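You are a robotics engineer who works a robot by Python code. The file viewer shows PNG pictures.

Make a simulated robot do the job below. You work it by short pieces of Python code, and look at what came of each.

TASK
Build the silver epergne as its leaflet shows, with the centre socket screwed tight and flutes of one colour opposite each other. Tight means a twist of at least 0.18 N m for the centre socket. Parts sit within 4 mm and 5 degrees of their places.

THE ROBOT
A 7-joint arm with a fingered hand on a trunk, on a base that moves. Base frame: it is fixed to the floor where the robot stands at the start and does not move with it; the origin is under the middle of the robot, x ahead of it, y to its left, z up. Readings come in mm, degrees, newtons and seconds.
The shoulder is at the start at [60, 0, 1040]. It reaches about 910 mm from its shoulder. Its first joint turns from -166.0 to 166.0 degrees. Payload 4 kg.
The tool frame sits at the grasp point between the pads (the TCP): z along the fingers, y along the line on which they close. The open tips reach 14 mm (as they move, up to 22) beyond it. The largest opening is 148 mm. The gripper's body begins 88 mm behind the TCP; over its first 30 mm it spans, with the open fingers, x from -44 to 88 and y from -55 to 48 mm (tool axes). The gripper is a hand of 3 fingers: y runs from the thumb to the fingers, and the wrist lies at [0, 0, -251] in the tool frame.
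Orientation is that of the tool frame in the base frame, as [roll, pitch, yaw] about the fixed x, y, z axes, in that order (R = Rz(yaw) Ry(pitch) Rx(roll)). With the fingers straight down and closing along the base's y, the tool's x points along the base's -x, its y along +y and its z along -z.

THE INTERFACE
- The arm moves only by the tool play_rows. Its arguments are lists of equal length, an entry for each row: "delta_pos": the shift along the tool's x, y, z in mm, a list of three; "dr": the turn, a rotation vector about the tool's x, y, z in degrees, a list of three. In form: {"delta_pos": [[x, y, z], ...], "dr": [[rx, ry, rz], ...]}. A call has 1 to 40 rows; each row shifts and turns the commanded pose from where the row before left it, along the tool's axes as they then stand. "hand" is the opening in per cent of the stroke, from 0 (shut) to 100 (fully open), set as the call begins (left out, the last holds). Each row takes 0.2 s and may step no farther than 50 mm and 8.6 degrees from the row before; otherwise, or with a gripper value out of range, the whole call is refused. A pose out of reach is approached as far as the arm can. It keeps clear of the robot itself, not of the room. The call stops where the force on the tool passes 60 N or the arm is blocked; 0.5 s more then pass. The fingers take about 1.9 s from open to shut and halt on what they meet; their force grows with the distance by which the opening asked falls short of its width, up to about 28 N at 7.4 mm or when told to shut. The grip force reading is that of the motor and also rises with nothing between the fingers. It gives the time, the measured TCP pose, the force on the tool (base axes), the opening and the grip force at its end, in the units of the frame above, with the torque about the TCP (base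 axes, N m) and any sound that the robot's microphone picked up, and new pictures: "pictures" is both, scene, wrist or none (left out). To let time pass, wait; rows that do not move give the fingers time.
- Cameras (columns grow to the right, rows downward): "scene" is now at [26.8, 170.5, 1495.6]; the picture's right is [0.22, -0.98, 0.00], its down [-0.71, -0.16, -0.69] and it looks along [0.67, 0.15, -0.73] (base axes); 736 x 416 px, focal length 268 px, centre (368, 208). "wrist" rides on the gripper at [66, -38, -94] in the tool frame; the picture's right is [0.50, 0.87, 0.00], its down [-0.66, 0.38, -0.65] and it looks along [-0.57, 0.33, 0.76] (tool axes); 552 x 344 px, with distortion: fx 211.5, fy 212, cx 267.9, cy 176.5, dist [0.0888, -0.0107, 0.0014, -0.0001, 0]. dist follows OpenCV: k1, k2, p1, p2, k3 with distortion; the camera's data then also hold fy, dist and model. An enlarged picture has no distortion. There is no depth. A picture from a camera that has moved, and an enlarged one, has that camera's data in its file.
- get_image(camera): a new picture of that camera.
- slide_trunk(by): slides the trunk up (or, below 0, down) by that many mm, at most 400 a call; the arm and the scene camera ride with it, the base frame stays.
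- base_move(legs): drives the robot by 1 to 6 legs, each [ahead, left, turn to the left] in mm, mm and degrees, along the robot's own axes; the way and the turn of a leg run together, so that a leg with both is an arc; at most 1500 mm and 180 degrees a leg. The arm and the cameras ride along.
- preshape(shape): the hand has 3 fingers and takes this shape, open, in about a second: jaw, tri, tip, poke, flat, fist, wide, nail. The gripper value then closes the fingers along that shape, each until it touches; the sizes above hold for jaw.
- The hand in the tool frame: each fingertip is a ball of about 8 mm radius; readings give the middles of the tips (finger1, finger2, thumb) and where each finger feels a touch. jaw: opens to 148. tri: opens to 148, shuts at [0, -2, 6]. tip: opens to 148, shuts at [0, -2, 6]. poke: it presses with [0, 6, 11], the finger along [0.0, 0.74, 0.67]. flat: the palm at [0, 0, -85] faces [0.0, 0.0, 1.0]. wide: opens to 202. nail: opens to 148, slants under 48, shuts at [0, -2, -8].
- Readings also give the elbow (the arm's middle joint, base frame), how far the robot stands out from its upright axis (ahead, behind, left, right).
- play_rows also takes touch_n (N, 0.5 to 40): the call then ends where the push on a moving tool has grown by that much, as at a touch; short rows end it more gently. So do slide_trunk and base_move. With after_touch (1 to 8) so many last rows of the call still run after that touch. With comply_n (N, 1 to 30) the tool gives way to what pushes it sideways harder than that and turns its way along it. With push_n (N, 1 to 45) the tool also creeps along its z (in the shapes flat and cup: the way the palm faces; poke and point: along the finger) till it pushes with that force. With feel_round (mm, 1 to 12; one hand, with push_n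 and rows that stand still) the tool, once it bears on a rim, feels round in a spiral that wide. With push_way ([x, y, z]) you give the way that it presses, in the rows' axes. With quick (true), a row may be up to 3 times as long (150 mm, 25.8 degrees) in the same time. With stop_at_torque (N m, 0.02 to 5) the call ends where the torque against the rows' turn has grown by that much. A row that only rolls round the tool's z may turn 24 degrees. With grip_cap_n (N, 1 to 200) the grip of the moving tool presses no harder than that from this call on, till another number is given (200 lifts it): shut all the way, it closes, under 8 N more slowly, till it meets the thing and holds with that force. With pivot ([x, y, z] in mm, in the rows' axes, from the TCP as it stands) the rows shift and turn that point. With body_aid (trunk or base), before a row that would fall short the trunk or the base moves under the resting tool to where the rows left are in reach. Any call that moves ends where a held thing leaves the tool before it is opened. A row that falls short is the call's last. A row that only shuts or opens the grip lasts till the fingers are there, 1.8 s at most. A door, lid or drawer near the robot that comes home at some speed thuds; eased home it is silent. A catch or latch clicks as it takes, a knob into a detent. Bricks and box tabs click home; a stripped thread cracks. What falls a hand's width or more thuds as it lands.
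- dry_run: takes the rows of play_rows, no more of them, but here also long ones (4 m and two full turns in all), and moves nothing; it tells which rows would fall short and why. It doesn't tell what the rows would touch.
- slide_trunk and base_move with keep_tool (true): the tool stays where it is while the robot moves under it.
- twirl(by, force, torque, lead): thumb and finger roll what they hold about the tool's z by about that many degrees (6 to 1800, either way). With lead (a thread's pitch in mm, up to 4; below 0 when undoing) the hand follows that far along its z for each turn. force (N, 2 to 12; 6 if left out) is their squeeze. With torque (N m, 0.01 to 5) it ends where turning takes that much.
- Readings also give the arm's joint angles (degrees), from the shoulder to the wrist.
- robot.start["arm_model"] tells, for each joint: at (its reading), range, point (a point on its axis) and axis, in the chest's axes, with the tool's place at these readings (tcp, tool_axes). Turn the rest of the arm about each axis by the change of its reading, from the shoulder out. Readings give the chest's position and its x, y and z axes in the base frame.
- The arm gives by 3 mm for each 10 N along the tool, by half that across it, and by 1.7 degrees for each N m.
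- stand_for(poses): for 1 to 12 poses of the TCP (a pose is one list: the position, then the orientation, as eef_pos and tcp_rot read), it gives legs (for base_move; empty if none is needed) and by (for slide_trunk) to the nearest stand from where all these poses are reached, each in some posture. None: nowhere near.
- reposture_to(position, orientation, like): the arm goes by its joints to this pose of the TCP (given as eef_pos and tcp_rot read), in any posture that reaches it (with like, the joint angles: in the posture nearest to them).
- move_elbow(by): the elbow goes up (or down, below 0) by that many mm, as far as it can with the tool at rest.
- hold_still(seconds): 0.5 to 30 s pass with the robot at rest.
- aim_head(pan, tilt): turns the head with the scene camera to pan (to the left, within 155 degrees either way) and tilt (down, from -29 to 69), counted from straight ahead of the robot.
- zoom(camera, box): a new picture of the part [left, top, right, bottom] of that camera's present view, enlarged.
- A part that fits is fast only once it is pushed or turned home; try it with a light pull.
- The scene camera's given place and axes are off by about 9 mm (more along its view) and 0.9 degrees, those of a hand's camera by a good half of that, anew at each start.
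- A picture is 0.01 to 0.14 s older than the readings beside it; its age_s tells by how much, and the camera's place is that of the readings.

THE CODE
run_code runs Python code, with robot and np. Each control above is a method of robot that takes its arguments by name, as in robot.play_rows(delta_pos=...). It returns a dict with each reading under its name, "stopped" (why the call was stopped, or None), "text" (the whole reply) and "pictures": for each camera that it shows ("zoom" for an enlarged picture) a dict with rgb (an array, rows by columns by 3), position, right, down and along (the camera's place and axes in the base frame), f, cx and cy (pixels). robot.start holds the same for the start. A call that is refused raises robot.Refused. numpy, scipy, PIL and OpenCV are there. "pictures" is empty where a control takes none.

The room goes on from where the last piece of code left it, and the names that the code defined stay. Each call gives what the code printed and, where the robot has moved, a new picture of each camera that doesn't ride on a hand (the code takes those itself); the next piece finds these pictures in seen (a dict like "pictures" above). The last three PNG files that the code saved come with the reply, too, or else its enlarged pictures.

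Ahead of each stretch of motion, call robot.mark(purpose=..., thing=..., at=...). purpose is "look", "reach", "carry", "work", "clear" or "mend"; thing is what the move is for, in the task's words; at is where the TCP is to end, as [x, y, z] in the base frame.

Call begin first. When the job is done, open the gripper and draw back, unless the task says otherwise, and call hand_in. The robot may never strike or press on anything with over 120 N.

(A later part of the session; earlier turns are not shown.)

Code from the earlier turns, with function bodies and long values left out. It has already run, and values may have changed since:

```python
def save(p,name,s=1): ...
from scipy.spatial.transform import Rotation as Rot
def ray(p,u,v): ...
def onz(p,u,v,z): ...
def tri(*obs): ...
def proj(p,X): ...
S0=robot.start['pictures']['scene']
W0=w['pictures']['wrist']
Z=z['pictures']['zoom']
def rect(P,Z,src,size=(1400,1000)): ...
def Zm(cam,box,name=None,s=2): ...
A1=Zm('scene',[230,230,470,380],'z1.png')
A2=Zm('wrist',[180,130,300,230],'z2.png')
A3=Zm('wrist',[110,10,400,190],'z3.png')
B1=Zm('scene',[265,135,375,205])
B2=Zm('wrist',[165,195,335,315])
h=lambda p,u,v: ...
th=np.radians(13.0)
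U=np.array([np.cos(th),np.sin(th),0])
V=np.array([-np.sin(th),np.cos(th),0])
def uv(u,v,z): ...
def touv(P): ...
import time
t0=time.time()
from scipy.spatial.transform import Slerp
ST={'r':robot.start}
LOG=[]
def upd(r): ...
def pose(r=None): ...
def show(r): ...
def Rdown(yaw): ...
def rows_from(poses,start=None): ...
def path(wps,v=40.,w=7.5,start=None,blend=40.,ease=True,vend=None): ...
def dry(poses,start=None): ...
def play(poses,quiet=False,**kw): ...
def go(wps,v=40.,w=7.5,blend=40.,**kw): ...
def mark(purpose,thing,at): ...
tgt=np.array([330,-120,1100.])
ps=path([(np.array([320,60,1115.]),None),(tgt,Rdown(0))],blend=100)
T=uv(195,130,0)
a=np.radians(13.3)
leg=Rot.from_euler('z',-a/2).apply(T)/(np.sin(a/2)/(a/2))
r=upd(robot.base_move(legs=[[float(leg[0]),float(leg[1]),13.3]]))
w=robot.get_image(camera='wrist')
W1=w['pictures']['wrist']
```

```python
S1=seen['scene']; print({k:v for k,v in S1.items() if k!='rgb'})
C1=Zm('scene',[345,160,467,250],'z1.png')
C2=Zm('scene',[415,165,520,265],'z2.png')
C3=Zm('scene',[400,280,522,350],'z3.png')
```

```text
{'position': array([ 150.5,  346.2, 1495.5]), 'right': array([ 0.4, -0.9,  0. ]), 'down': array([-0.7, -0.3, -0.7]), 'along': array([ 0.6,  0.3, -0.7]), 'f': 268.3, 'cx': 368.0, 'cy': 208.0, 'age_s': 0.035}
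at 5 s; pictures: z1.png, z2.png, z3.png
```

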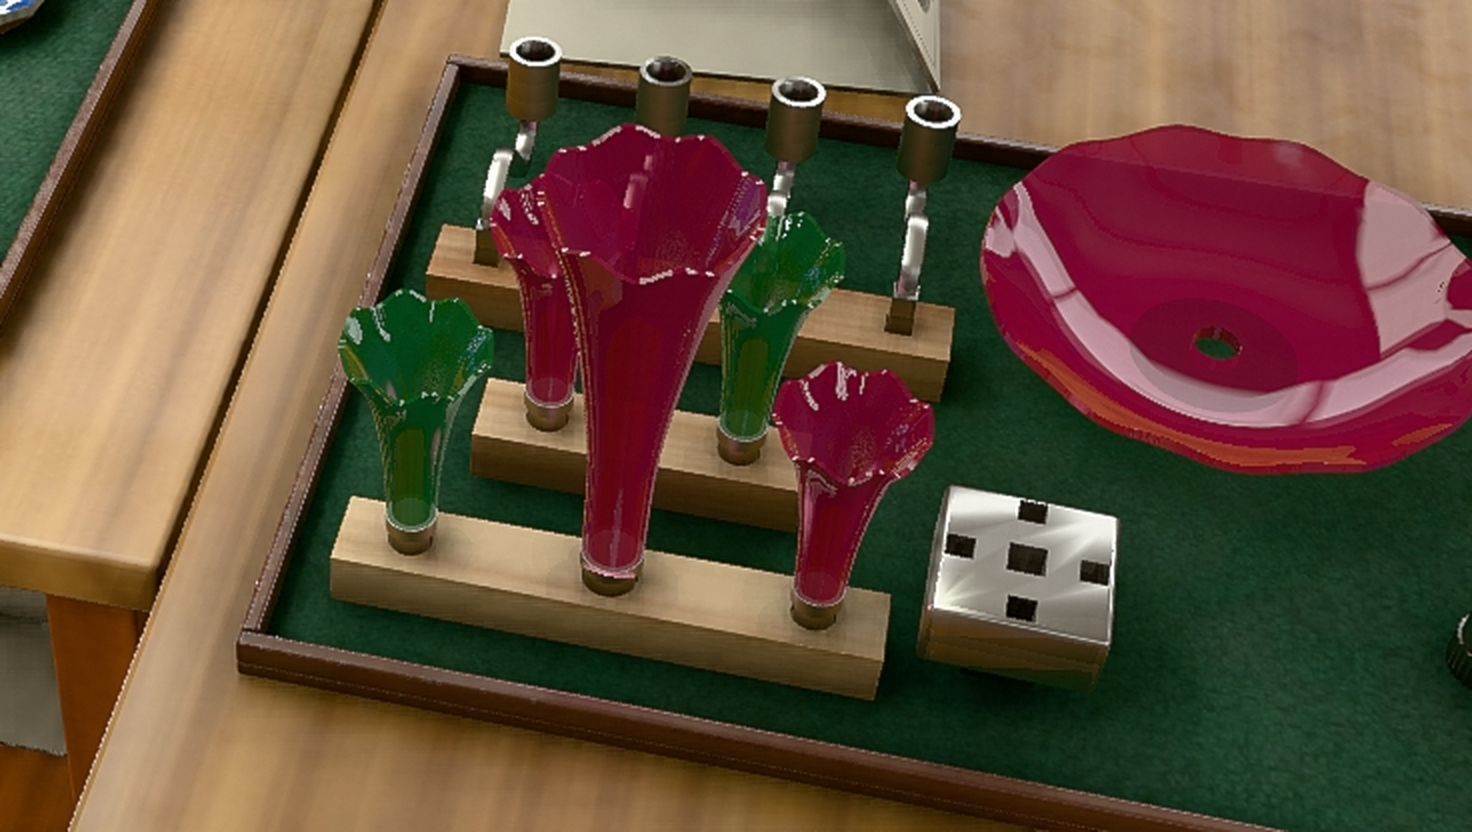

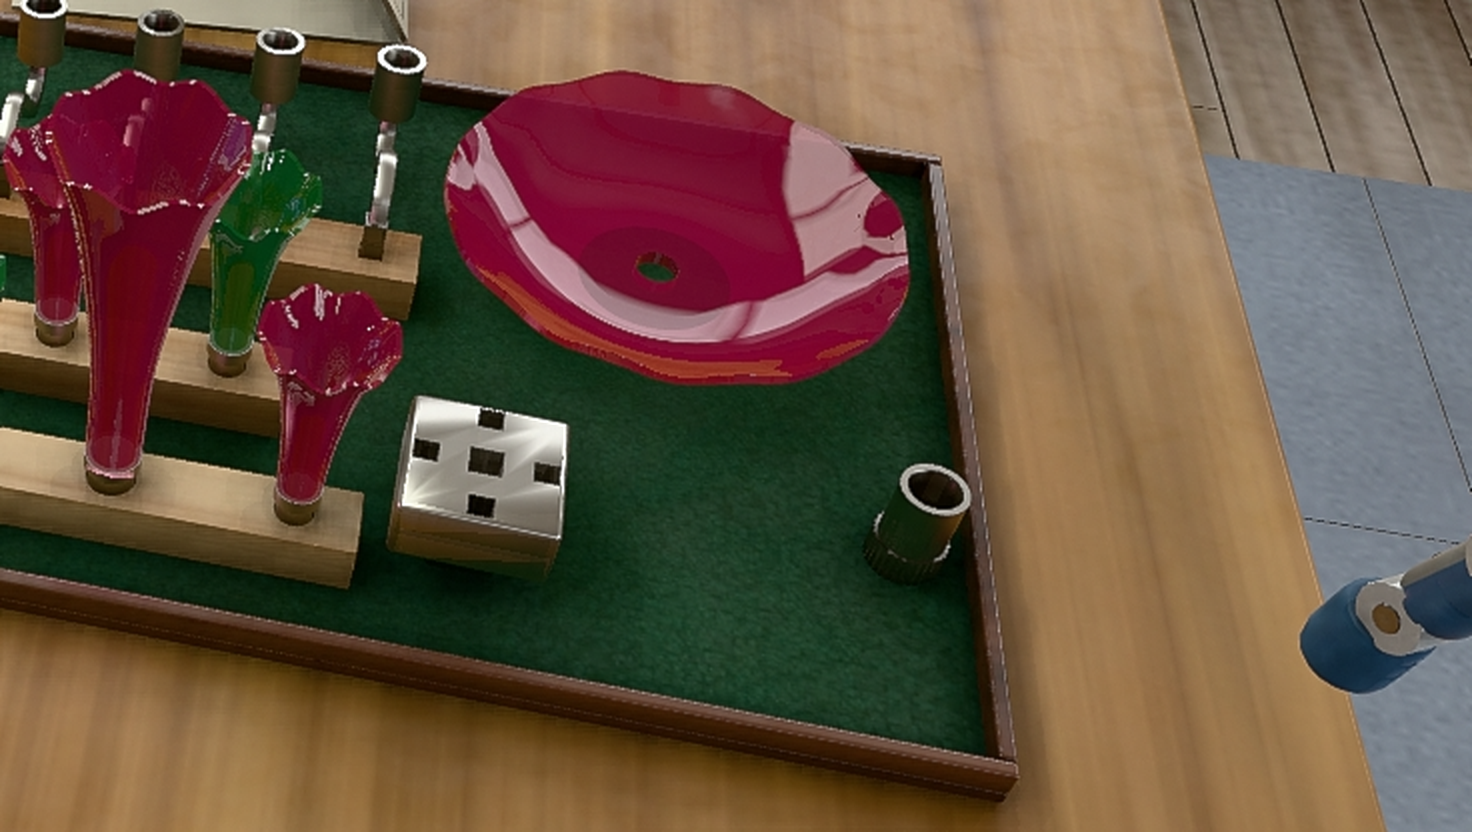

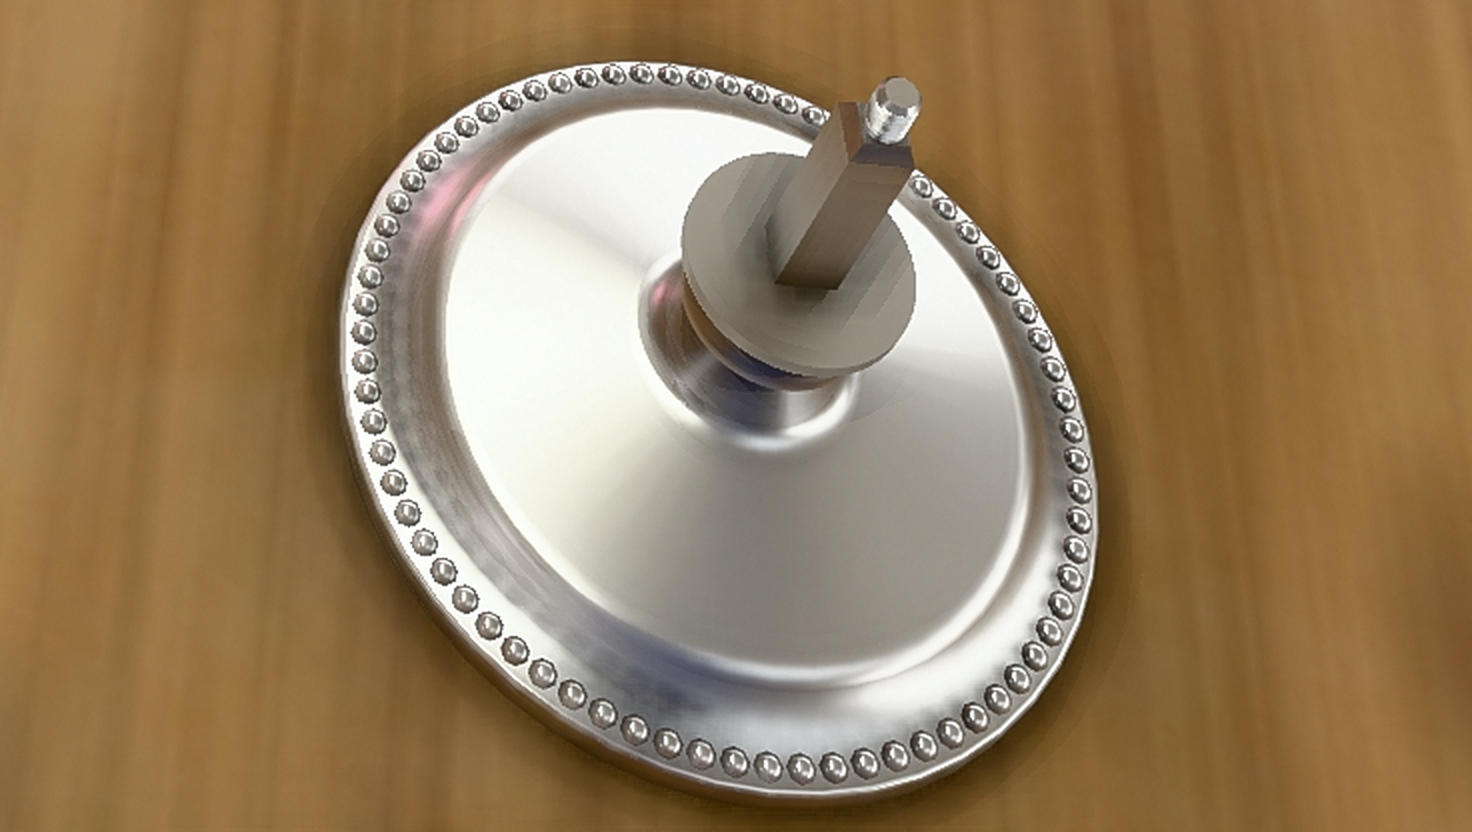

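```python
D1=Zm('wrist',[260,60,380,170],'z1.png')
D2=Zm('wrist',[165,150,295,270],'z2.png')
D3=Zm('wrist',[255,195,385,305],'z3.png')
```

```text
at 5 s; pictures: z1.png, z2.png, z3.png
```

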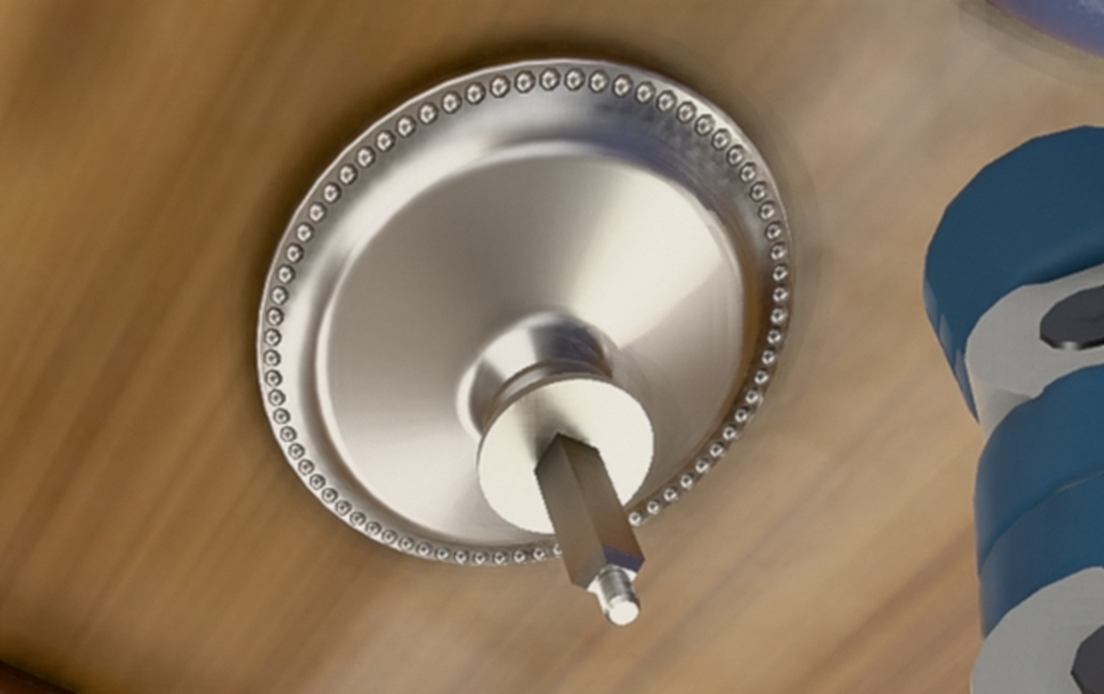

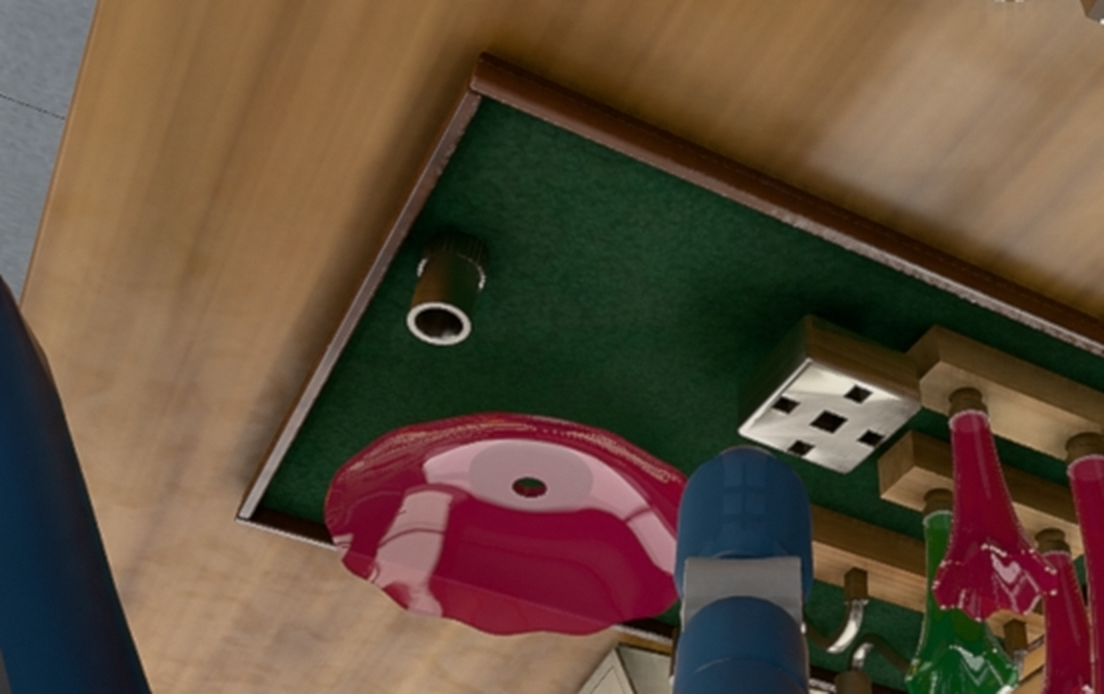

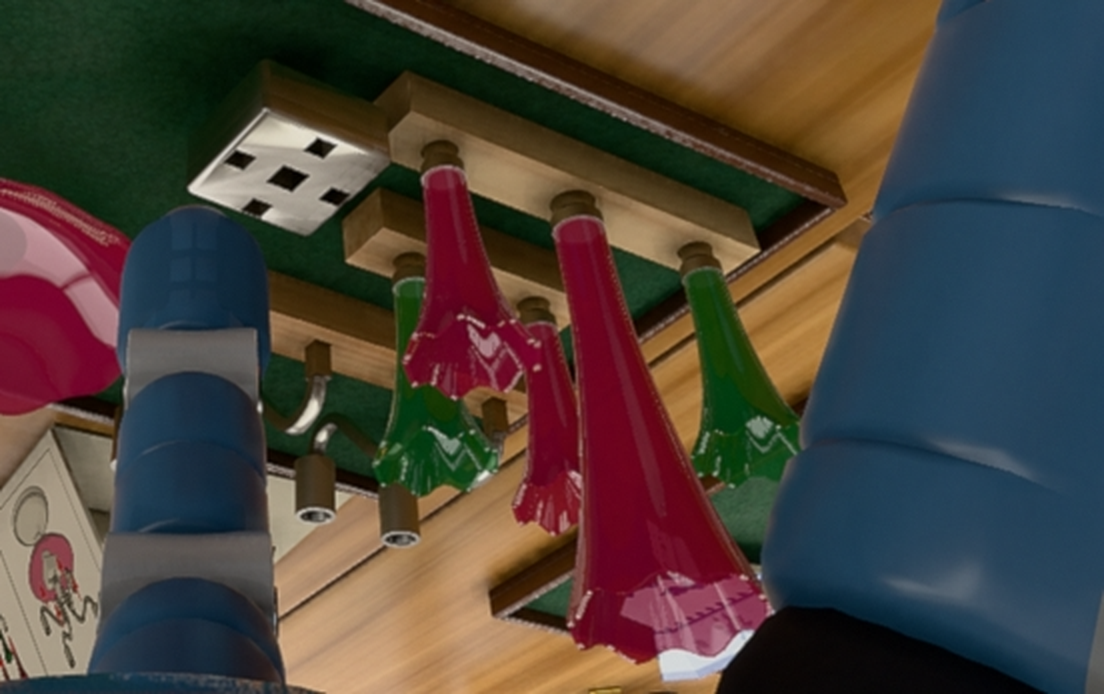

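```python
from scipy.optimize import least_squares
VIEW={}  # id(pic)->(cam,viewname)
def reg(cam,view,*ps):
    for p in ps: p['cam']=cam;p['view']=view
reg('scene','s0',S0,A1,B1,Z); reg('wrist','w0',W0,A2,A3,B2); reg('scene','s1',S1,C1,C2,C3); reg('wrist','w1',W1,D1,D2,D3)
OBS={
'hubC':[h(B2,501,328),h(C1,1028,558),h(C2,486,461),h(D2,828,421),h(D3,287,178)],
'hubN':[h(B1,1083,565),h(B2,511,305),h(C1,1021,608),h(C2,481,505),h(D2,858,394),h(D3,320,147)],
'hubL':[h(B1,1015,515),h(B2,544,336),h(C1,960,546),h(C2,426,449),h(D2,871,438),h(D3,335,196)],
'hubR':[h(B2,458,321),h(C1,1095,572),h(C2,547,473),h(D2,785,405),h(D3,239,160)],
'hubF':[h(B2,491,350),h(C1,1033,512),h(C2,491,418),h(D2,800,448),h(D3,256,208)],
'sock':[h(B2,179,297),h(C2,935,489),h(D2,439,324)],
'dishH':[h(B2,335,386),h(C1,1218,341),h(C2,657,265),h(D2,529,487)],
'tip':[h(A2,463,605),h(C3,898,94),h(D1,623,612)],
'collar':[h(A2,492,437),h(C3,799,264),h(D1,566,455)],
'cup2':[h(B1,668,86),h(C1,666,69)],
'cup3':[h(B1,820,86),h(C1,798,91),h(D3,401,539)],
'cup4':[h(B1,972,88),h(B2,502,526),h(C1,933,111),h(C2,401,60),h(D3,316,516)],
'trNL':[h(B1,222,752),h(B2,980,270),h(C1,238,641),h(D3,845,204)],
'trNR':[h(B2,145,129),h(C2,1018,774),h(D2,470,90)],
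'trFR':[h(B2,125,437),h(C2,940,158),h(D2,236,518)],
'tabNL':[h(A1,108,343),(S1,301,341),h(W1,1026,270)],
'fG1':[h(B1,402,585),h(B2,871,343),h(C1,411,517),h(D3,702,276)],
'fBig':[h(B1,637,585),h(B2,752,324),h(C1,612,553),h(D3,580,228)],
'fR1':[h(B1,871,587),h(C1,817,592),h(D3,443,176)],
'legL':[h(A1,440,778),h(A3,817,207)],
}
CAL={'scene':np.zeros(6),'wrist':np.zeros(6)}; VOFF={}
def corr(p,c=None,vo=None):
    """picture with corrected camera pose"""
    cam=p.get('cam'); c=CAL[cam] if c is None else c
    M=np.stack([p['right'],p['down'],p['along']],1).astype(float)
    u_,s_,vt=np.linalg.svd(M); M=u_@vt
    pos=np.array(p['position'],float)+M@c[:3]; M=M@Rot.from_rotvec(c[3:],degrees=True).as_matrix()
    vo=VOFF.get(p.get('view')) if vo is None else vo
    if vo is not None:
        pos=pos+vo[:3]; M=Rot.from_rotvec(vo[3:],degrees=True).as_matrix()@M
    q=dict(p); q.update(position=pos,right=M[:,0],down=M[:,1],along=M[:,2]); return q
PT={}
SIGV={}
def BA(extra=None,verbose=True):
    names=list(OBS); views=sorted({o[0]['view'] for n in names for o in OBS[n]})
    X0=[PT[n] if n in PT else tri(*[(corr(o[0]),o[1],o[2]) for o in OBS[n]])[0] for n in names]
    x0=np.concatenate([CAL['scene'],CAL['wrist']]+[VOFF.get(v,np.zeros(6)) for v in views]+X0)
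    nv=len(views)
    # flatten
    ob=[]
    for i,n in enumerate(names):
        for o in OBS[n]:
            p=o[0]; M=np.stack([p['right'],p['down'],p['along']],1).astype(float); u_,s_,vt=np.linalg.svd(M); M=u_@vt
            _,d=ray(p,o[1],o[2]); dc=np.linalg.solve(np.stack([p['right'],p['down'],p['along']],1),d); dc/=np.linalg.norm(dc)
            sig=(o[3] if len(o)>3 else 0.8)/p['f']
            ob.append((i,views.index(p['view']),0 if p['cam']=='scene' else 1,M,np.array(p['position'],float),dc,sig))
    I=np.array([o[0] for o in ob]);Vi=np.array([o[1] for o in ob]);Ci=np.array([o[2] for o in ob]);Ms=np.array([o[3] for o in ob]);Ps=np.array([o[4] for o in ob]);Dc=np.array([o[5] for o in ob]);Sg=np.array([o[6] for o in ob])
    sv=np.array([SIGV.get(v,[.4,.4,.4,.06,.06,.06]) for v in views],float)
    def f(x,full=False):
        C=x[:12].reshape(2,6); Vo=x[12:12+6*nv].reshape(nv,6); X=x[12+6*nv:].reshape(-1,3)
        Rc=Rot.from_rotvec(C[:,3:],degrees=True).as_matrix()[Ci]; Rv=Rot.from_rotvec(Vo[:,3:],degrees=True).as_matrix()[Vi]
        pos=Ps+np.einsum('nij,nj->ni',Ms,C[Ci,:3])+Vo[Vi,:3]; M=Rv@Ms@Rc
        d=np.einsum('nji,nj->ni',M,X[I]-pos); L=np.linalg.norm(d,axis=1,keepdims=True); e=d/L-Dc
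        if full: return e*L
        r=[(e/Sg[:,None]).ravel(),C[0]/[5,5,8,.6,.6,.6],C[1]/[3,3,4,.35,.35,.35],(Vo/sv).ravel()]
        if extra: r.append(np.array(extra(dict(zip(names,X)))))
        return np.concatenate(r)
    s=least_squares(f,x0,loss='soft_l1',f_scale=2.,x_scale='jac'); x=s.x
    CAL['scene']=x[:6].copy();CAL['wrist']=x[6:12].copy()
    for k,v in enumerate(views): VOFF[v]=x[12+6*k:18+6*k].copy()
    X=x[12+6*nv:].reshape(-1,3); E=np.linalg.norm(f(x,True),axis=1)
    cov=np.linalg.pinv(s.jac.T@s.jac); sd=np.sqrt(np.diag(cov))
    for i,n in enumerate(names):
        PT[n]=X[i].copy()
        if verbose is True or (verbose and n in verbose): print(n,X[i],'uv',touv(X[i]),'sd',sd[12+6*nv+3*i:15+6*nv+3*i],'res',E[I==i])
    print('cost',2*s.cost,len(ob)*2-3*len(names)); print('cal',np.round(CAL['scene'],2).tolist(),np.round(CAL['wrist'],2).tolist(),'sd',np.round(sd[:12],2).tolist())
    if verbose is True: print({v:np.round(VOFF[v],2).tolist() for v in views})
def ex(P):
    r=[]
    r+=[(P[k][2]-P['hubC'][2])/.1 for k in('hubN','hubL','hubR','hubF')]
    r+=[(P['trNL'][2]-P['trNR'][2])/.7,(P['trFR'][2]-P['trNR'][2])/.7,(P['cup2'][2]-P['cup4'][2])/.3,(P['cup3'][2]-P['cup4'][2])/.3,(P['fG1'][2]-P['fR1'][2])/.7]
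    r+=list((P['tip']-P['collar'])[:2]/.3)+[P['legL'][2]/2]
    return r
SIGV['s0']=SIGV['w0']=[1.2,1.2,.5,.06,.06,.2]
BA(ex)
```

```text
hubC [751.9 396.6 875.1] uv [821.8 217.2 875.1] sd [3.9 3.5 4.5] res [0.8 0.3 0.2 0.4 0.4]
hubN [730.6 392.5 875.1] uv [800.1 218.1 875.1] sd [3.8 3.4 4.5] res [1.  0.6 0.2 0.1 0.3 0.7]
hubL [747.7 418.4 875.1] uv [822.6 239.4 875.1] sd [3.9 3.5 4.5] res [1.2 1.7 0.6 0.5 0.3 0.6]
hubR [756.2 375.3 875.1] uv [821.2 195.6 875.1] sd [3.9 3.4 4.5] res [0.4 0.1 0.2 0.1 0.2]
hubF [773.3 401.  875.1] uv [843.7 216.8 875.1] sd [4.  3.5 4.5] res [1.2 0.3 0.2 0.2 0.2]
sock [823.2 247.6 864.1] uv [857.8  56.  864.1] sd [4.7 3.6 4.9] res [0.8 0.4 0.1]
dishH [935.2 367.5 831.2] uv [993.9 147.7 831.2] sd [5.5 3.9 5.4] res [0.6 0.2 0.3 0.6]
tip [523.8 265.3 955.7] uv [570.  140.7 955.7] sd [3.1 3.1 3.8] res [0.  0.1 0.2]
collar [523.7 265.3 889.2] uv [569.9 140.7 889.2] sd [3.1 3.1 4. ] res [0.2 0.1 0.2]
cup2 [874.2 574.5 925.8] uv [981.1 363.1 925.8] sd [6.5 4.7 5.5] res [3.4 3.9]
cup3 [882.9 529.2 926.1] uv [979.3 317.  926.1] sd [6.7 4.3 5.5] res [ 5.1  2.7 47.1]
cup4 [895.8 482.6 925.9] uv [981.4 268.8 925.9] sd [6.1 4.  5.5] res [ 5.8 21.7  1.6  1.  51.6]
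trNL [634.7 627.3 834.7] uv [759.5 468.5 834.7] sd [3.7 3.9 4.8] res [0.8 0.7 1.  0.5]
trNR [736.3 197.4 834.6] uv [761.8  26.7 834.6] sd [4.2 3.5 4.9] res [0.6 2.6 1.2]
trFR [1057.6  271.6  834.4] uv [1091.6   26.7  834.4] sd [6.5 4.2 5. ] res [1.2 0.6 1.2]
tabNL [300.2 577.5 811.3] uv [422.4 495.2 811.3] sd [3.6 3.9 5.4] res [0.8 1.8 4.8]
fG1 [690.8 590.7 860.2] uv [806.  420.2 860.2] sd [3.9 3.8 4.8] res [1.4 0.1 1.2 1. ]
fBig [705.6 522.7 861.4] uv [805.1 350.6 861.4] sd [3.9 3.6 4.8] res [1.  0.7 0.7 0.4]
fR1 [722.2 456.  860.2] uv [806.3 281.9 860.2] sd [3.9 3.5 4.7] res [1.2 1.2 0.6]
legL [312.9 574.3   0.2] uv [434.  489.2   0.2] sd [5.3 5.  2. ] res [1.6 4.1]
cost 923.9064608165976 92
cal [13.42, -0.85, 29.82, 1.15, -0.19, -0.52] [2.31, 1.47, 0.35, -0.51, 0.03, 0.29] sd [3.39, 3.06, 4.44, 0.22, 0.21, 0.23, 3.07, 2.72, 3.81, 0.22, 0.2, 0.2]
{'s0': [-0.67, -2.36, 0.05, -0.02, -0.08, 0.8], 's1': [0.07, 0.17, -0.06, 0.01, 0.07, -0.03], 'w0': [0.87, 0.24, 0.03, 0.02, -0.02, 0.08], 'w1': [-0.09, -0.0, -0.01, -0.01, 0.01, -0.01]}
at 5 s; pictures: none, as the robot has not moved
```

```python
OBS['cup2']=[h(B1,668,86),h(C1,666,69),h(D3,401,539)]
OBS['cup3']=[h(B1,820,86),h(C1,798,91),h(D3,316,516)]
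for k in('cup2','cup3','cup4'): PT.pop(k)
OBS['cup4']=[h(B1,972,88),h(B2,502,526),h(C1,933,111),h(C2,401,60)]
BA(ex)
```

```text
hubC [752.6 396.6 871.8] uv [822.6 217.2 871.8] sd [3.9 3.4 4.4] res [0.7 0.3 0.2 0.4 0.3]
hubN [731.1 392.5 871.8] uv [800.7 218.  871.8] sd [3.8 3.4 4.4] res [0.5 0.5 0.1 0.2 0.2 0.5]
hubL [748.2 418.4 871.8] uv [823.1 239.4 871.8] sd [3.9 3.4 4.4] res [0.6 1.7 0.5 0.4 0.2 0.5]
hubR [757.  375.3 871.8] uv [822.  195.4 871.8] sd [3.9 3.4 4.4] res [0.4 0.  0.2 0.1 0.1]
hubF [774.1 401.1 871.8] uv [844.5 216.7 871.8] sd [4.  3.4 4.4] res [1.1 0.3 0.2 0.2 0.2]
sock [824.4 246.8 861.1] uv [858.8  55.  861.1] sd [4.7 3.6 4.8] res [0.7 0.3 0.1]
dishH [936.9 367.3 827.4] uv [995.5 147.1 827.4] sd [5.5 3.9 5.2] res [0.5 0.2 0.3 0.4]
tip [523.2 264.9 953.9] uv [569.4 140.4 953.9] sd [3.1 3.  3.7] res [0.1 0.1 0.2]
collar [523.1 264.8 886.9] uv [569.3 140.3 886.9] sd [3.1 3.1 3.9] res [0.2 0.2 0.3]
cup2 [897.6 585.5 904. ] uv [1006.3  368.6  904. ] sd [5.7 4.4 5.2] res [ 1.7  2.9 22.3]
cup3 [909.7 537.1 904. ] uv [1007.2  318.7  904. ] sd [5.7 4.2 5.2] res [ 2.   1.5 24.3]
cup4 [922.1 487.6 903.9] uv [1008.2  267.7  903.9] sd [5.6 4.  5.2] res [ 1.6 12.2  1.6  1.3]
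trNL [634.4 627.8 831. ] uv [759.3 469.  831. ] sd [3.7 3.8 4.7] res [0.5 0.7 0.6 0.5]
trNR [737.5 196.3 831. ] uv [762.8  25.4 831. ] sd [4.2 3.5 4.7] res [0.7 2.6 1.2]
trFR [1059.9  270.8  830.8] uv [1093.7   25.5  830.8] sd [6.5 4.1 4.9] res [0.9 0.6 1.1]
tabNL [298.9 578.1 809. ] uv [421.3 496.1 809. ] sd [3.5 3.8 5.3] res [0.6 1.  3.8]
fG1 [690.9 591.3 856.3] uv [806.2 420.8 856.3] sd [3.8 3.7 4.6] res [1.1 0.1 0.9 1.2]
fBig [705.9 523.2 857.5] uv [805.5 351.  857.5] sd [3.9 3.5 4.6] res [0.7 0.6 0.5 0.3]
fR1 [722.8 456.3 856.3] uv [806.9 282.  856.3] sd [3.9 3.4 4.6] res [0.9 1.1 0.4]
legL [308.5 570.9   0.2] uv [429.  486.8   0.2] sd [5.  4.8 2. ] res [1.2 3. ]
cost 411.6665261256135 92
cal [10.76, -1.63, 28.87, 0.93, -0.08, -0.64] [2.65, 0.92, -0.18, -0.32, -0.07, 0.22] sd [3.23, 3.03, 4.33, 0.2, 0.2, 0.22, 3.1, 2.66, 3.78, 0.21, 0.2, 0.2]
{'s0': [-0.25, -1.91, 0.01, -0.02, -0.06, 0.65], 's1': [0.04, 0.14, -0.02, 0.0, 0.05, -0.03], 'w0': [0.54, 0.42, 0.03, 0.03, -0.02, 0.1], 'w1': [-0.07, -0.02, -0.01, -0.02, 0.01, -0.01]}
at 5 s; pictures: none, as the robot has not moved
```

```python
for k in('cup2','cup3','cup4'): PT.pop(k);OBS.pop(k)
def ex(P):
    r=[]
    r+=[(P[k][2]-P['hubC'][2])/.1 for k in('hubN','hubL','hubR','hubF')]
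    r+=[(P['trNL'][2]-P['trNR'][2])/.7,(P['trFR'][2]-P['trNR'][2])/.7,(P['fG1'][2]-P['fR1'][2])/.7]
    r+=list((P['tip']-P['collar'])[:2]/.3)+[P['legL'][2]/2]
    return r
BA(ex)
def T(*obs): 
    X,e=tri(*[(corr(o[0]),o[1],o[2]) for o in obs]); return X,touv(X),np.round(e,1)
for c in [(535,50),(666,69),(798,91),(933,111)]:
    print(c,T(h(C1,*c),h(B2,502,526))[1:],T(h(C1,*c),h(D3,316,516))[1:],T(h(C1,*c),h(D3,401,539))[1:])
print(T(h(B1,972,88),h(C1,933,111)),T(h(B1,820,86),h(C1,798,91)))
```

```text
hubC [751.5 397.7 869.7] uv [821.7 218.4 869.7] sd [3.8 3.4 4.6] res [0.4 0.4 0.2 0.3 0.3]
hubN [729.5 393.2 869.7] uv [799.3 219.  869.7] sd [3.8 3.4 4.6] res [0.4 0.4 0.3 0.5 0.1 0.3]
hubL [746.6 419.4 869.7] uv [821.8 240.7 869.7] sd [3.8 3.4 4.6] res [0.3 1.5 0.2 0.5 0.1 0.2]
hubR [756.  376.2 869.7] uv [821.3 196.4 869.7] sd [3.9 3.4 4.6] res [0.5 0.1 0.1 0.2 0.1]
hubF [773.2 402.2 869.7] uv [843.9 218.  869.7] sd [3.9 3.5 4.6] res [0.7 0.3 0.2 0.1 0. ]
sock [824.2 246.5 859.3] uv [858.5  54.8 859.3] sd [4.6 3.6 4.9] res [0.3 0.1 0.1]
dishH [936.9 368.2 825.4] uv [995.7 148.1 825.4] sd [5.4 3.9 5.3] res [0.4 0.3 0.3 0.5]
tip [520.7 264.  952.7] uv [566.7 140.1 952.7] sd [3.1 3.  4. ] res [0.1 0.3 0.1]
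collar [520.5 263.8 885. ] uv [566.5 140.  885. ] sd [3.1 3.1 4.1] res [0.1 0.2 0.4]
trNL [631.1 629.8 829.1] uv [756.6 471.7 829.1] sd [3.7 3.7 4.9] res [0.4 1.  0.3 0.2]
trNR [736.6 195.1 829.1] uv [761.6  24.4 829.1] sd [4.2 3.5 4.9] res [0.5 2.4 1.4]
trFR [1061.1  271.4  829. ] uv [1094.9   25.8  829. ] sd [6.3 4.2 5. ] res [0.2 0.4 0.7]
tabNL [293.3 580.4 809.2] uv [416.4 499.5 809.2] sd [3.5 3.7 5.4] res [0.1 1.  0.8]
fG1 [688.4 593.4 854.1] uv [804.3 423.3 854.1] sd [3.8 3.6 4.8] res [0.3 0.2 0.3 1. ]
fBig [703.7 524.8 855.2] uv [803.8 353.1 855.2] sd [3.8 3.5 4.8] res [0.2 0.6 0.2 0.2]
fR1 [720.8 457.4 854.1] uv [805.2 283.5 854.1] sd [3.9 3.4 4.7] res [0.4 0.7 0.3]
legL [299.8 569.8   0. ] uv [420.3 487.8   0. ] sd [4.8 4.6 2. ] res [0.4 0.8]
cost 49.208911777759475 81
cal [6.76, -1.85, 21.38, 0.7, -0.07, -0.81] [2.02, -1.1, -3.78, -0.25, 0.11, 0.03] sd [3.06, 3.05, 4.65, 0.2, 0.2, 0.21, 2.89, 2.67, 4.22, 0.2, 0.2, 0.19]
{'s0': [-0.18, -0.04, -0.03, -0.02, 0.01, 0.19], 's1': [0.06, -0.01, 0.0, 0.02, -0.01, -0.01], 'w0': [-0.54, 0.39, -0.02, 0.03, 0.01, 0.01], 'w1': [0.02, -0.03, 0.02, -0.02, -0.02, 0.0]}
(535, 50) (array([1136.8,  365.5,  824.8]), array([77.7, 77.7])) (array([1127.1,  439.3,  823.3]), array([7.7, 7.7])) (array([1042.7,  428.8,  877.7]), array([0.1, 0.1]))
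(666, 69) (array([1169.2,  340.8,  805.7]), array([49., 49.])) (array([1042.9,  375.7,  877.8]), array([0.2, 0.2])) (array([974.3, 371.1, 922. ]), array([6.4, 6.4]))
(798, 91) (array([1125.3,  305.5,  829.9]), array([22.7, 22.7])) (array([971.3, 322.5, 923.6]), array([6.3, 6.3])) (array([915.4, 321.9, 959.6]), array([11.3, 11.3]))
(933, 111) (array([1046.1,  269.9,  875.2]), array([0.1, 0.1])) (array([910.6, 277.4, 962.9]), array([11.9, 11.9])) (array([864.6, 279.5, 992.5]), array([15.9, 15.9]))
(array([952.7, 497.3, 879.3]), array([1040.1,  270.3,  879.3]), array([0.5, 0.5])) (array([941.2, 548.7, 878.9]), array([1040.5,  322.9,  878.9]), array([0.2, 0.2]))
at 5 s; pictures: none, as the robot has not moved
```

```python
def OZ(o,z): return onz(corr(o[0]),o[1],o[2],z)
OBS['cup1']=[h(C1,535,50),h(D3,401,539)]
OBS['cup2']=[h(B1,668,86),h(C1,666,69),h(D3,316,516)]
OBS['cup3']=[h(B1,820,86),h(C1,798,91)]
OBS['cup4']=[h(B1,972,88),h(B2,502,526),h(C1,933,111),h(C2,401,60)]
BA(ex,verbose=['cup1','cup2','cup3','cup4','tip','dishH'])
print('right edge',[touv(OZ(o,809)) for o in [h(A1,1376,333),h(C2,1164,0),h(C2,1382,828),h(D2,98,0),h(D2,22,300),(S1,584,411),(S1,509,130)]])
rim2=[(445,205),(462,262),(530,325),(620,368),(690,383),(790,383),(860,352),(900,305),(909,262),(893,205),(850,160),(790,120),(720,85),(622,71),(540,87),(480,118),(455,160)]
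rimD=[(325,515),(335,475),(400,430),(480,413),(560,420),(640,450),(660,612),(575,635),(490,632),(420,612),(370,580),(335,548)]
c=PT['dishH']
for z in (845,850,855,860,865,870):
    a=np.array([OZ(h(C2,*p),z) for p in rim2])-c; b=np.array([OZ(h(D2,*p),z) for p in rimD])-c
    print(z,np.round(np.linalg.norm(a[:,:2],axis=1)),np.round(np.linalg.norm(b[:,:2],axis=1)))
print('hole',[np.linalg.norm((OZ(h(C2,*p),c[2])-c)[:2]) for p in [(636,265),(679,265)]])
E1=Zm('scene',[330,330,560,416],'z1.png')
```

```text
dishH [936.5 368.4 825.9] uv [995.4 148.3 825.9] sd [5.3 3.9 5.3] res [0.4 0.3 0.3 0.4]
tip [520.6 263.7 953. ] uv [566.6 139.8 953. ] sd [3.1 3.  4. ] res [0.1 0.3 0.1]
cup1 [918.9 652.4 878.2] uv [1042.1  429.   878.2] sd [5.2 4.6 5.4] res [0. 0.]
cup2 [931.2 600.8 877.9] uv [1042.5  375.9  877.9] sd [5.3 4.4 5.3] res [0.5 0.6 0.3]
cup3 [941.7 548.9 878.9] uv [1041.   323.   878.9] sd [6.9 4.5 6.3] res [0. 0.]
cup4 [955.4 498.  877.4] uv [1042.9  270.3  877.4] sd [5.8 4.2 5.5] res [0.4 0.8 0.4 0.4]
cost 53.56166728262309 91
cal [7.45, -1.76, 20.86, 0.72, -0.12, -0.83] [1.6, -1.16, -3.99, -0.28, 0.16, 0.0] sd [2.95, 3.02, 4.57, 0.19, 0.19, 0.21, 2.82, 2.66, 4.24, 0.2, 0.19, 0.19]
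right edge [array([ 429., -114.,  809.]), array([1277.5, -101. ,  809. ]), array([ 782.5, -106.4,  809. ]), array([ 810.6, -107.3,  809. ]), array([ 999.7, -103.5,  809. ]), array([ 429.2, -110.8,  809. ]), array([1569.8,  -94.4,  809. ])]
845 [ 93.  93.  89.  89.  89.  92.  92.  95.  98. 102. 103. 104. 110. 109. 103. 100.  95.] [ 98.  94.  88.  88.  87.  86. 111. 117. 117. 113. 105. 103.]
850 [ 94.  96.  94.  94.  94.  95.  94.  95.  96.  98.  97.  97. 103. 103.  98.  97.  94.] [ 96.  95.  93.  94.  93.  92. 104. 107. 107. 104.  98.  99.]
855 [96. 99. 99. 99. 99. 99. 96. 95. 94. 94. 92. 91. 96. 96. 94. 94. 93.] [ 94.  96.  98. 101. 100.  97.  98.  98.  97.  95.  92.  94.]
860 [ 97. 102. 104. 105. 104. 104.  99.  95.  93.  91.  87.  85.  89.  90.  89.  92.  93.] [ 93.  98. 103. 107. 107. 103.  92.  89.  88.  87.  85.  91.]
865 [ 99. 106. 109. 110. 109. 108. 102.  96.  92.  87.  82.  78.  82.  84.  85.  90.  93.] [ 93. 100. 108. 114. 114. 109.  86.  80.  78.  78.  80.  88.]
870 [102. 110. 114. 115. 114. 112. 105.  97.  91.  84.  77.  72.  75.  78.  81.  89.  94.] [ 93. 103. 114. 120. 120. 115.  82.  72.  69.  70.  75.  86.]
hole [np.float64(9.187475462348516), np.float64(9.344368676664802)]
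at 5 s; pictures: z1.png
```

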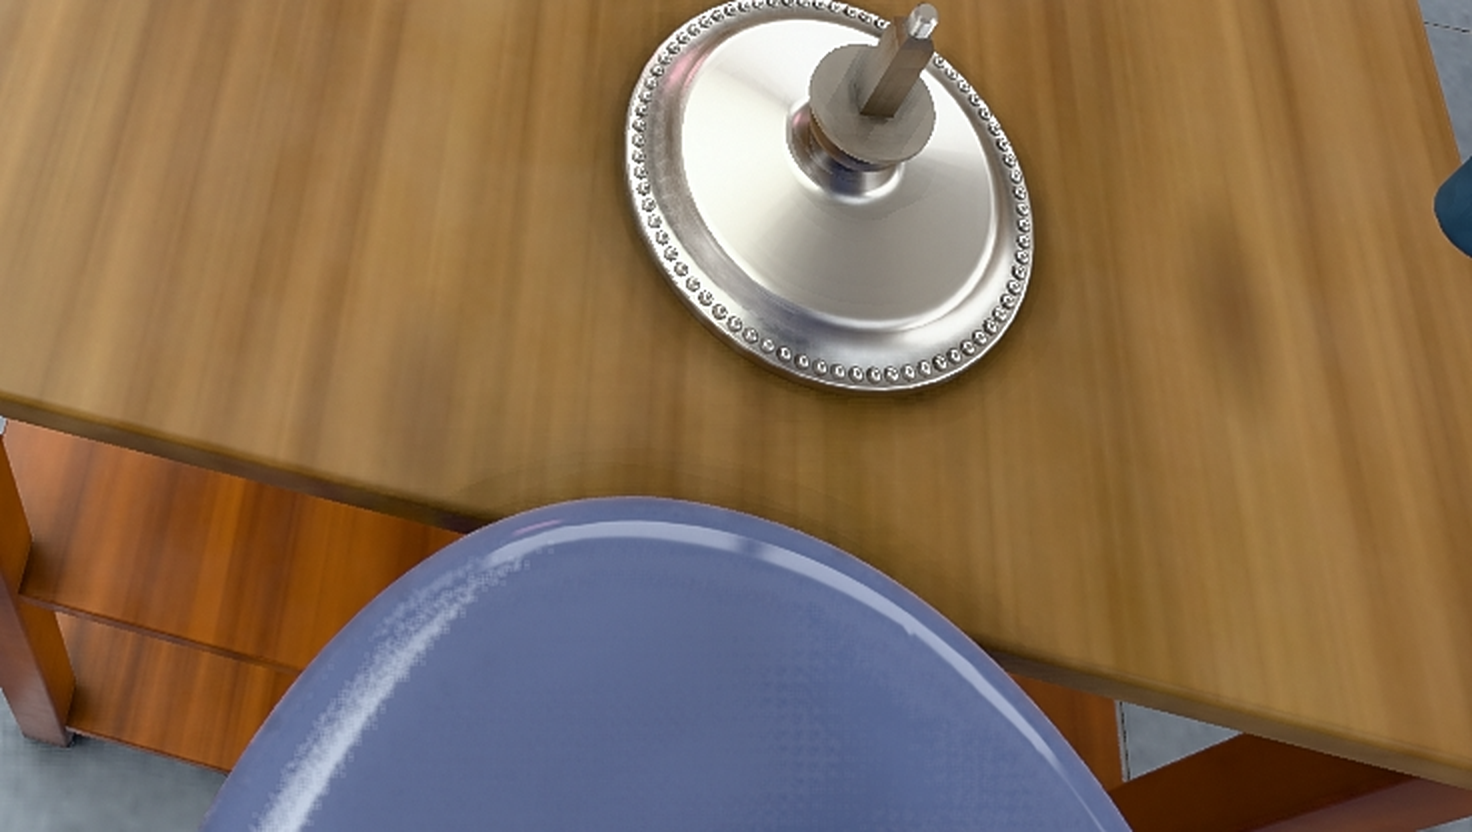

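```python
th=np.radians(13.0)
E2=Zm('wrist',[340,0,552,110],'z1.png')
reg('scene','s1',E1); reg('wrist','w1',E2)
Rr=Rot.from_euler('z',13.6,degrees=True); o=np.array([165.7,175.5,0])
sp=[(203,828),(290,690),(400,575),(500,520),(635,497),(760,515),(880,568),(1000,665),(1130,828)]
wp=[(718,5),(725,45),(750,90),(790,118),(850,135),(920,133),(1000,112),(1100,70)]
for z in (780,820,860,900,940):
    print(z,[tuple(np.round(Rr.inv().apply(OZ(h(E1,*p),z)-o)[:2]).astype(int).tolist()) for p in sp])
    print('   ',[tuple(np.round(Rr.inv().apply(OZ(h(W1,*p),z)-o)[:2]).astype(int).tolist()) for p in wp])
```

```text
780 [(119, 191), (162, 171), (204, 140), (229, 108), (248, 61), (253, 16), (246, -26), (225, -66), (188, -104)]
    [(210, -34), (224, -11), (234, 29), (232, 75), (217, 131), (190, 180), (152, 219), (105, 251)]
820 [(114, 189), (155, 171), (195, 142), (219, 111), (236, 67), (241, 25), (234, -15), (215, -52), (180, -89)]
    [(214, -46), (227, -26), (236, 11), (235, 52), (221, 102), (196, 147), (162, 182), (119, 211)]
860 [(110, 188), (148, 170), (186, 143), (208, 114), (225, 73), (229, 33), (222, -4), (204, -39), (172, -73)]
    [(219, -59), (230, -40), (239, -8), (237, 29), (225, 74), (203, 114), (172, 146), (134, 171)]
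900 [(106, 186), (141, 170), (176, 144), (197, 118), (213, 79), (217, 42), (211, 7), (194, -26), (163, -58)]
    [(223, -71), (233, -55), (241, -26), (239, 6), (229, 46), (209, 81), (182, 109), (149, 132)]
940 [(101, 185), (135, 170), (167, 146), (187, 121), (201, 85), (205, 50), (199, 18), (183, -13), (155, -42)]
    [(228, -83), (236, -70), (243, -45), (242, -16), (233, 18), (216, 48), (193, 72), (163, 92)]
at 5 s; pictures: z1.png
```

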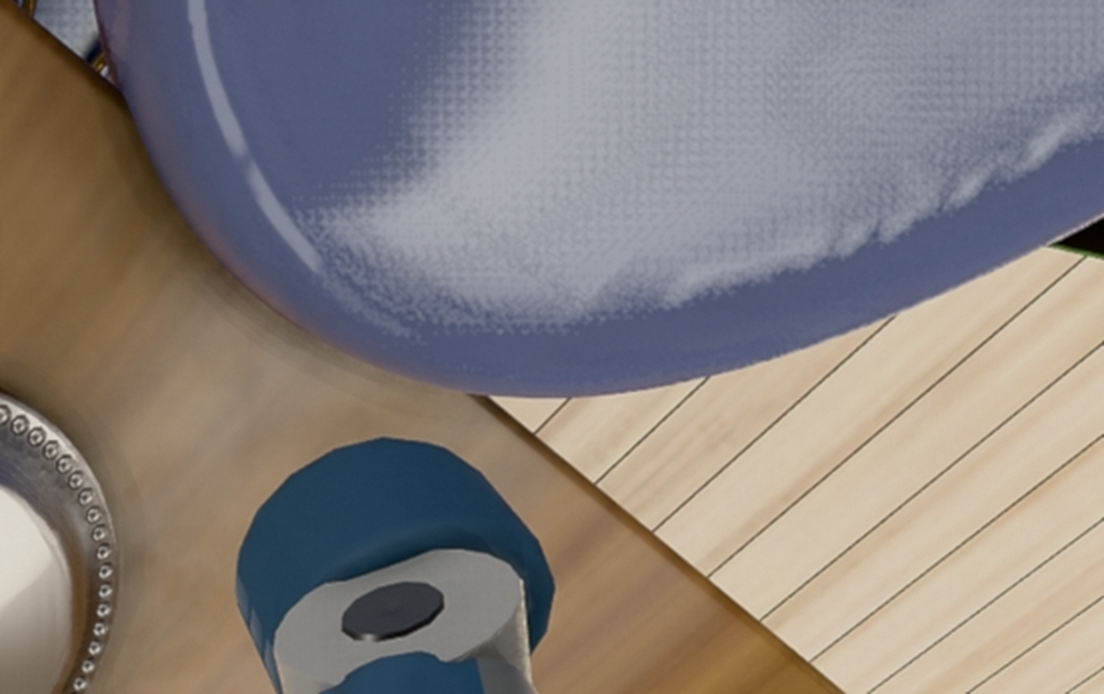

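```python
def legs_to(targets):
    x,y,hd=ST['r']['robot x, y, heading']; out=[]
    for P,H in targets:
        d=np.array([P[0]-x,P[1]-y,0]); a=np.radians(H-hd)
        l=Rot.from_euler('z',-(np.radians(hd)+a/2)).apply(d)/(np.sinc(a/2/np.pi))
        out.append([float(l[0]),float(l[1]),float(H-hd)]); x,y,hd=P[0],P[1],H
    return out
mark('reach','dish',uv(1020,-80,1200))
r=upd(robot.slide_trunk(by=100)); show(r)
L=legs_to([(uv(160,-400,0),13.6),(uv(560,-540,0),59),(uv(890,-420,0),103.9)]); print(L)
r=upd(robot.base_move(legs=L)); print(r['text'])
print(touv(r['robot x, y, heading']))
```

```text
t 6.4 stop None pos [ 512.1  132.4 1200.1] uv [ 528.8   13.8 1200.1] rot [180.0, 0.0, -166.5] F [0.3, -0.1, 0.7] M [-0.03, -0.04, -0.03] gap 147.6 gf 0.1
    fingertips: [[71.7, 40.7, 5.4], [-71.5, 41.2, 6.6], [0.7, -81.9, 5.8]]
    joint angles: [-23.3, -15.2, -38.5, 112.2, -9.5, 79.9, -102.5]
[[-46.13322004797147, -532.9514188989392, 0.0], [320.31647588472583, -294.4434140630455, 45.4], [238.89097269579787, -269.70294576245016, 44.900000000000006]]
time: 10.8
eef_pos: [521.8, 67.8, 1199.3]
tcp_rot: [180.0, 0.0, -166.4]
wrist_force: [-0.2, 1.4, -0.4]
moment: [0.0, -0.01, 0.0]
finger_gap: 147.6
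gripper_force: 0.0
shape: jaw
fingertips: [[71.7, 40.7, 5.4], [-71.5, 41.2, 6.6], [0.7, -81.9, 5.8]]
joint angles: [-23.3, -15.2, -38.4, 112.3, -9.5, 79.9, -102.5]
elbow: [199.0, 67.7, 1472.4]
trunk travel left (down, up): [-575.0, 15.0]
robot x, y, heading: [171.8, 111.0, 13.5]
stands out: [412.0, 337.0, 339.0, 320.0]
chest position: [174.0, 106.8, 1140.3]
chest axes: [[0.9721, 0.2346, 0.0], [-0.2346, 0.9721, 0.0], [0.0, 0.0, 1.0]]
head pan, tilt: [12.6, 46.5]
stops so far: 1
stopped in leg 1: the robot was blocked (the scanner: something stands in the base's way); the commanded pose is now the measured one
[192.4  69.5  13.5]
at 11 s; pictures: scene
```

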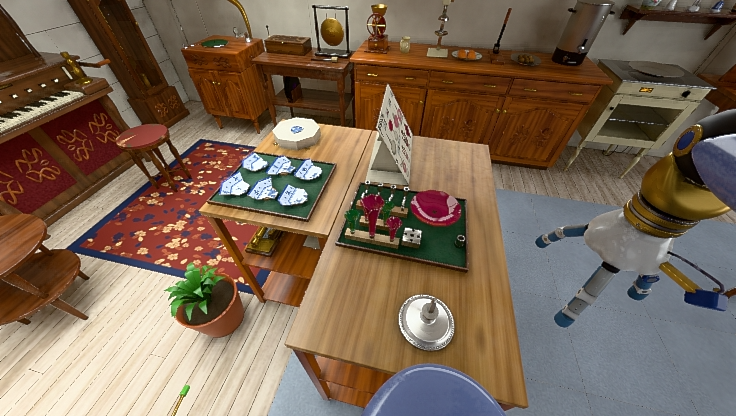

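```python
S2=seen['scene']; reg('scene','s2',S2)
F1=Zm('scene',[345,175,470,275]); reg('scene','s2',F1); F2=Zm('scene',[370,285,492,355]); reg('scene','s2',F2)
mark('look','floor beside the base',pose()[0])
r=upd(robot.aim_head(pan=-35,tilt=69)); print(r['text'])
S3=r['pictures']['scene']; save(S3,'s.png',2); print({k:v for k,v in S3.items() if k!='rgb'})
W2=robot.get_image(camera='wrist')['pictures']['wrist']; save(W2,'w.png',2)
```

```text
time: 12.3
eef_pos: [521.8, 67.8, 1199.3]
tcp_rot: [180.0, 0.0, -166.4]
wrist_force: [0.2, 0.3, 0.2]
moment: [0.02, -0.01, 0.0]
finger_gap: 147.6
gripper_force: 0.0
shape: jaw
fingertips: [[71.7, 40.7, 5.4], [-71.5, 41.2, 6.6], [0.7, -81.9, 5.8]]
joint angles: [-23.3, -15.2, -38.4, 112.3, -9.5, 79.9, -102.5]
elbow: [199.0, 67.7, 1472.4]
trunk travel left (down, up): [-575.0, 15.0]
robot x, y, heading: [171.8, 111.0, 13.5]
stands out: [412.0, 337.0, 321.0, 320.0]
chest position: [174.0, 106.8, 1140.3]
chest axes: [[0.9721, 0.2346, 0.0], [-0.2346, 0.9721, 0.0], [0.0, 0.0, 1.0]]
head pan, tilt: [-35.0, 68.8]
stops so far: 1
{'position': array([ 135.8,  218.8, 1566.1]), 'right': array([-0.4, -0.9,  0. ]), 'down': array([-0.9,  0.3, -0.4]), 'along': array([ 0.3, -0.1, -0.9]), 'f': 268.3, 'cx': 368.0, 'cy': 208.0, 'age_s': 0.024}
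at 12 s; pictures: scene, s.png, w.png
```

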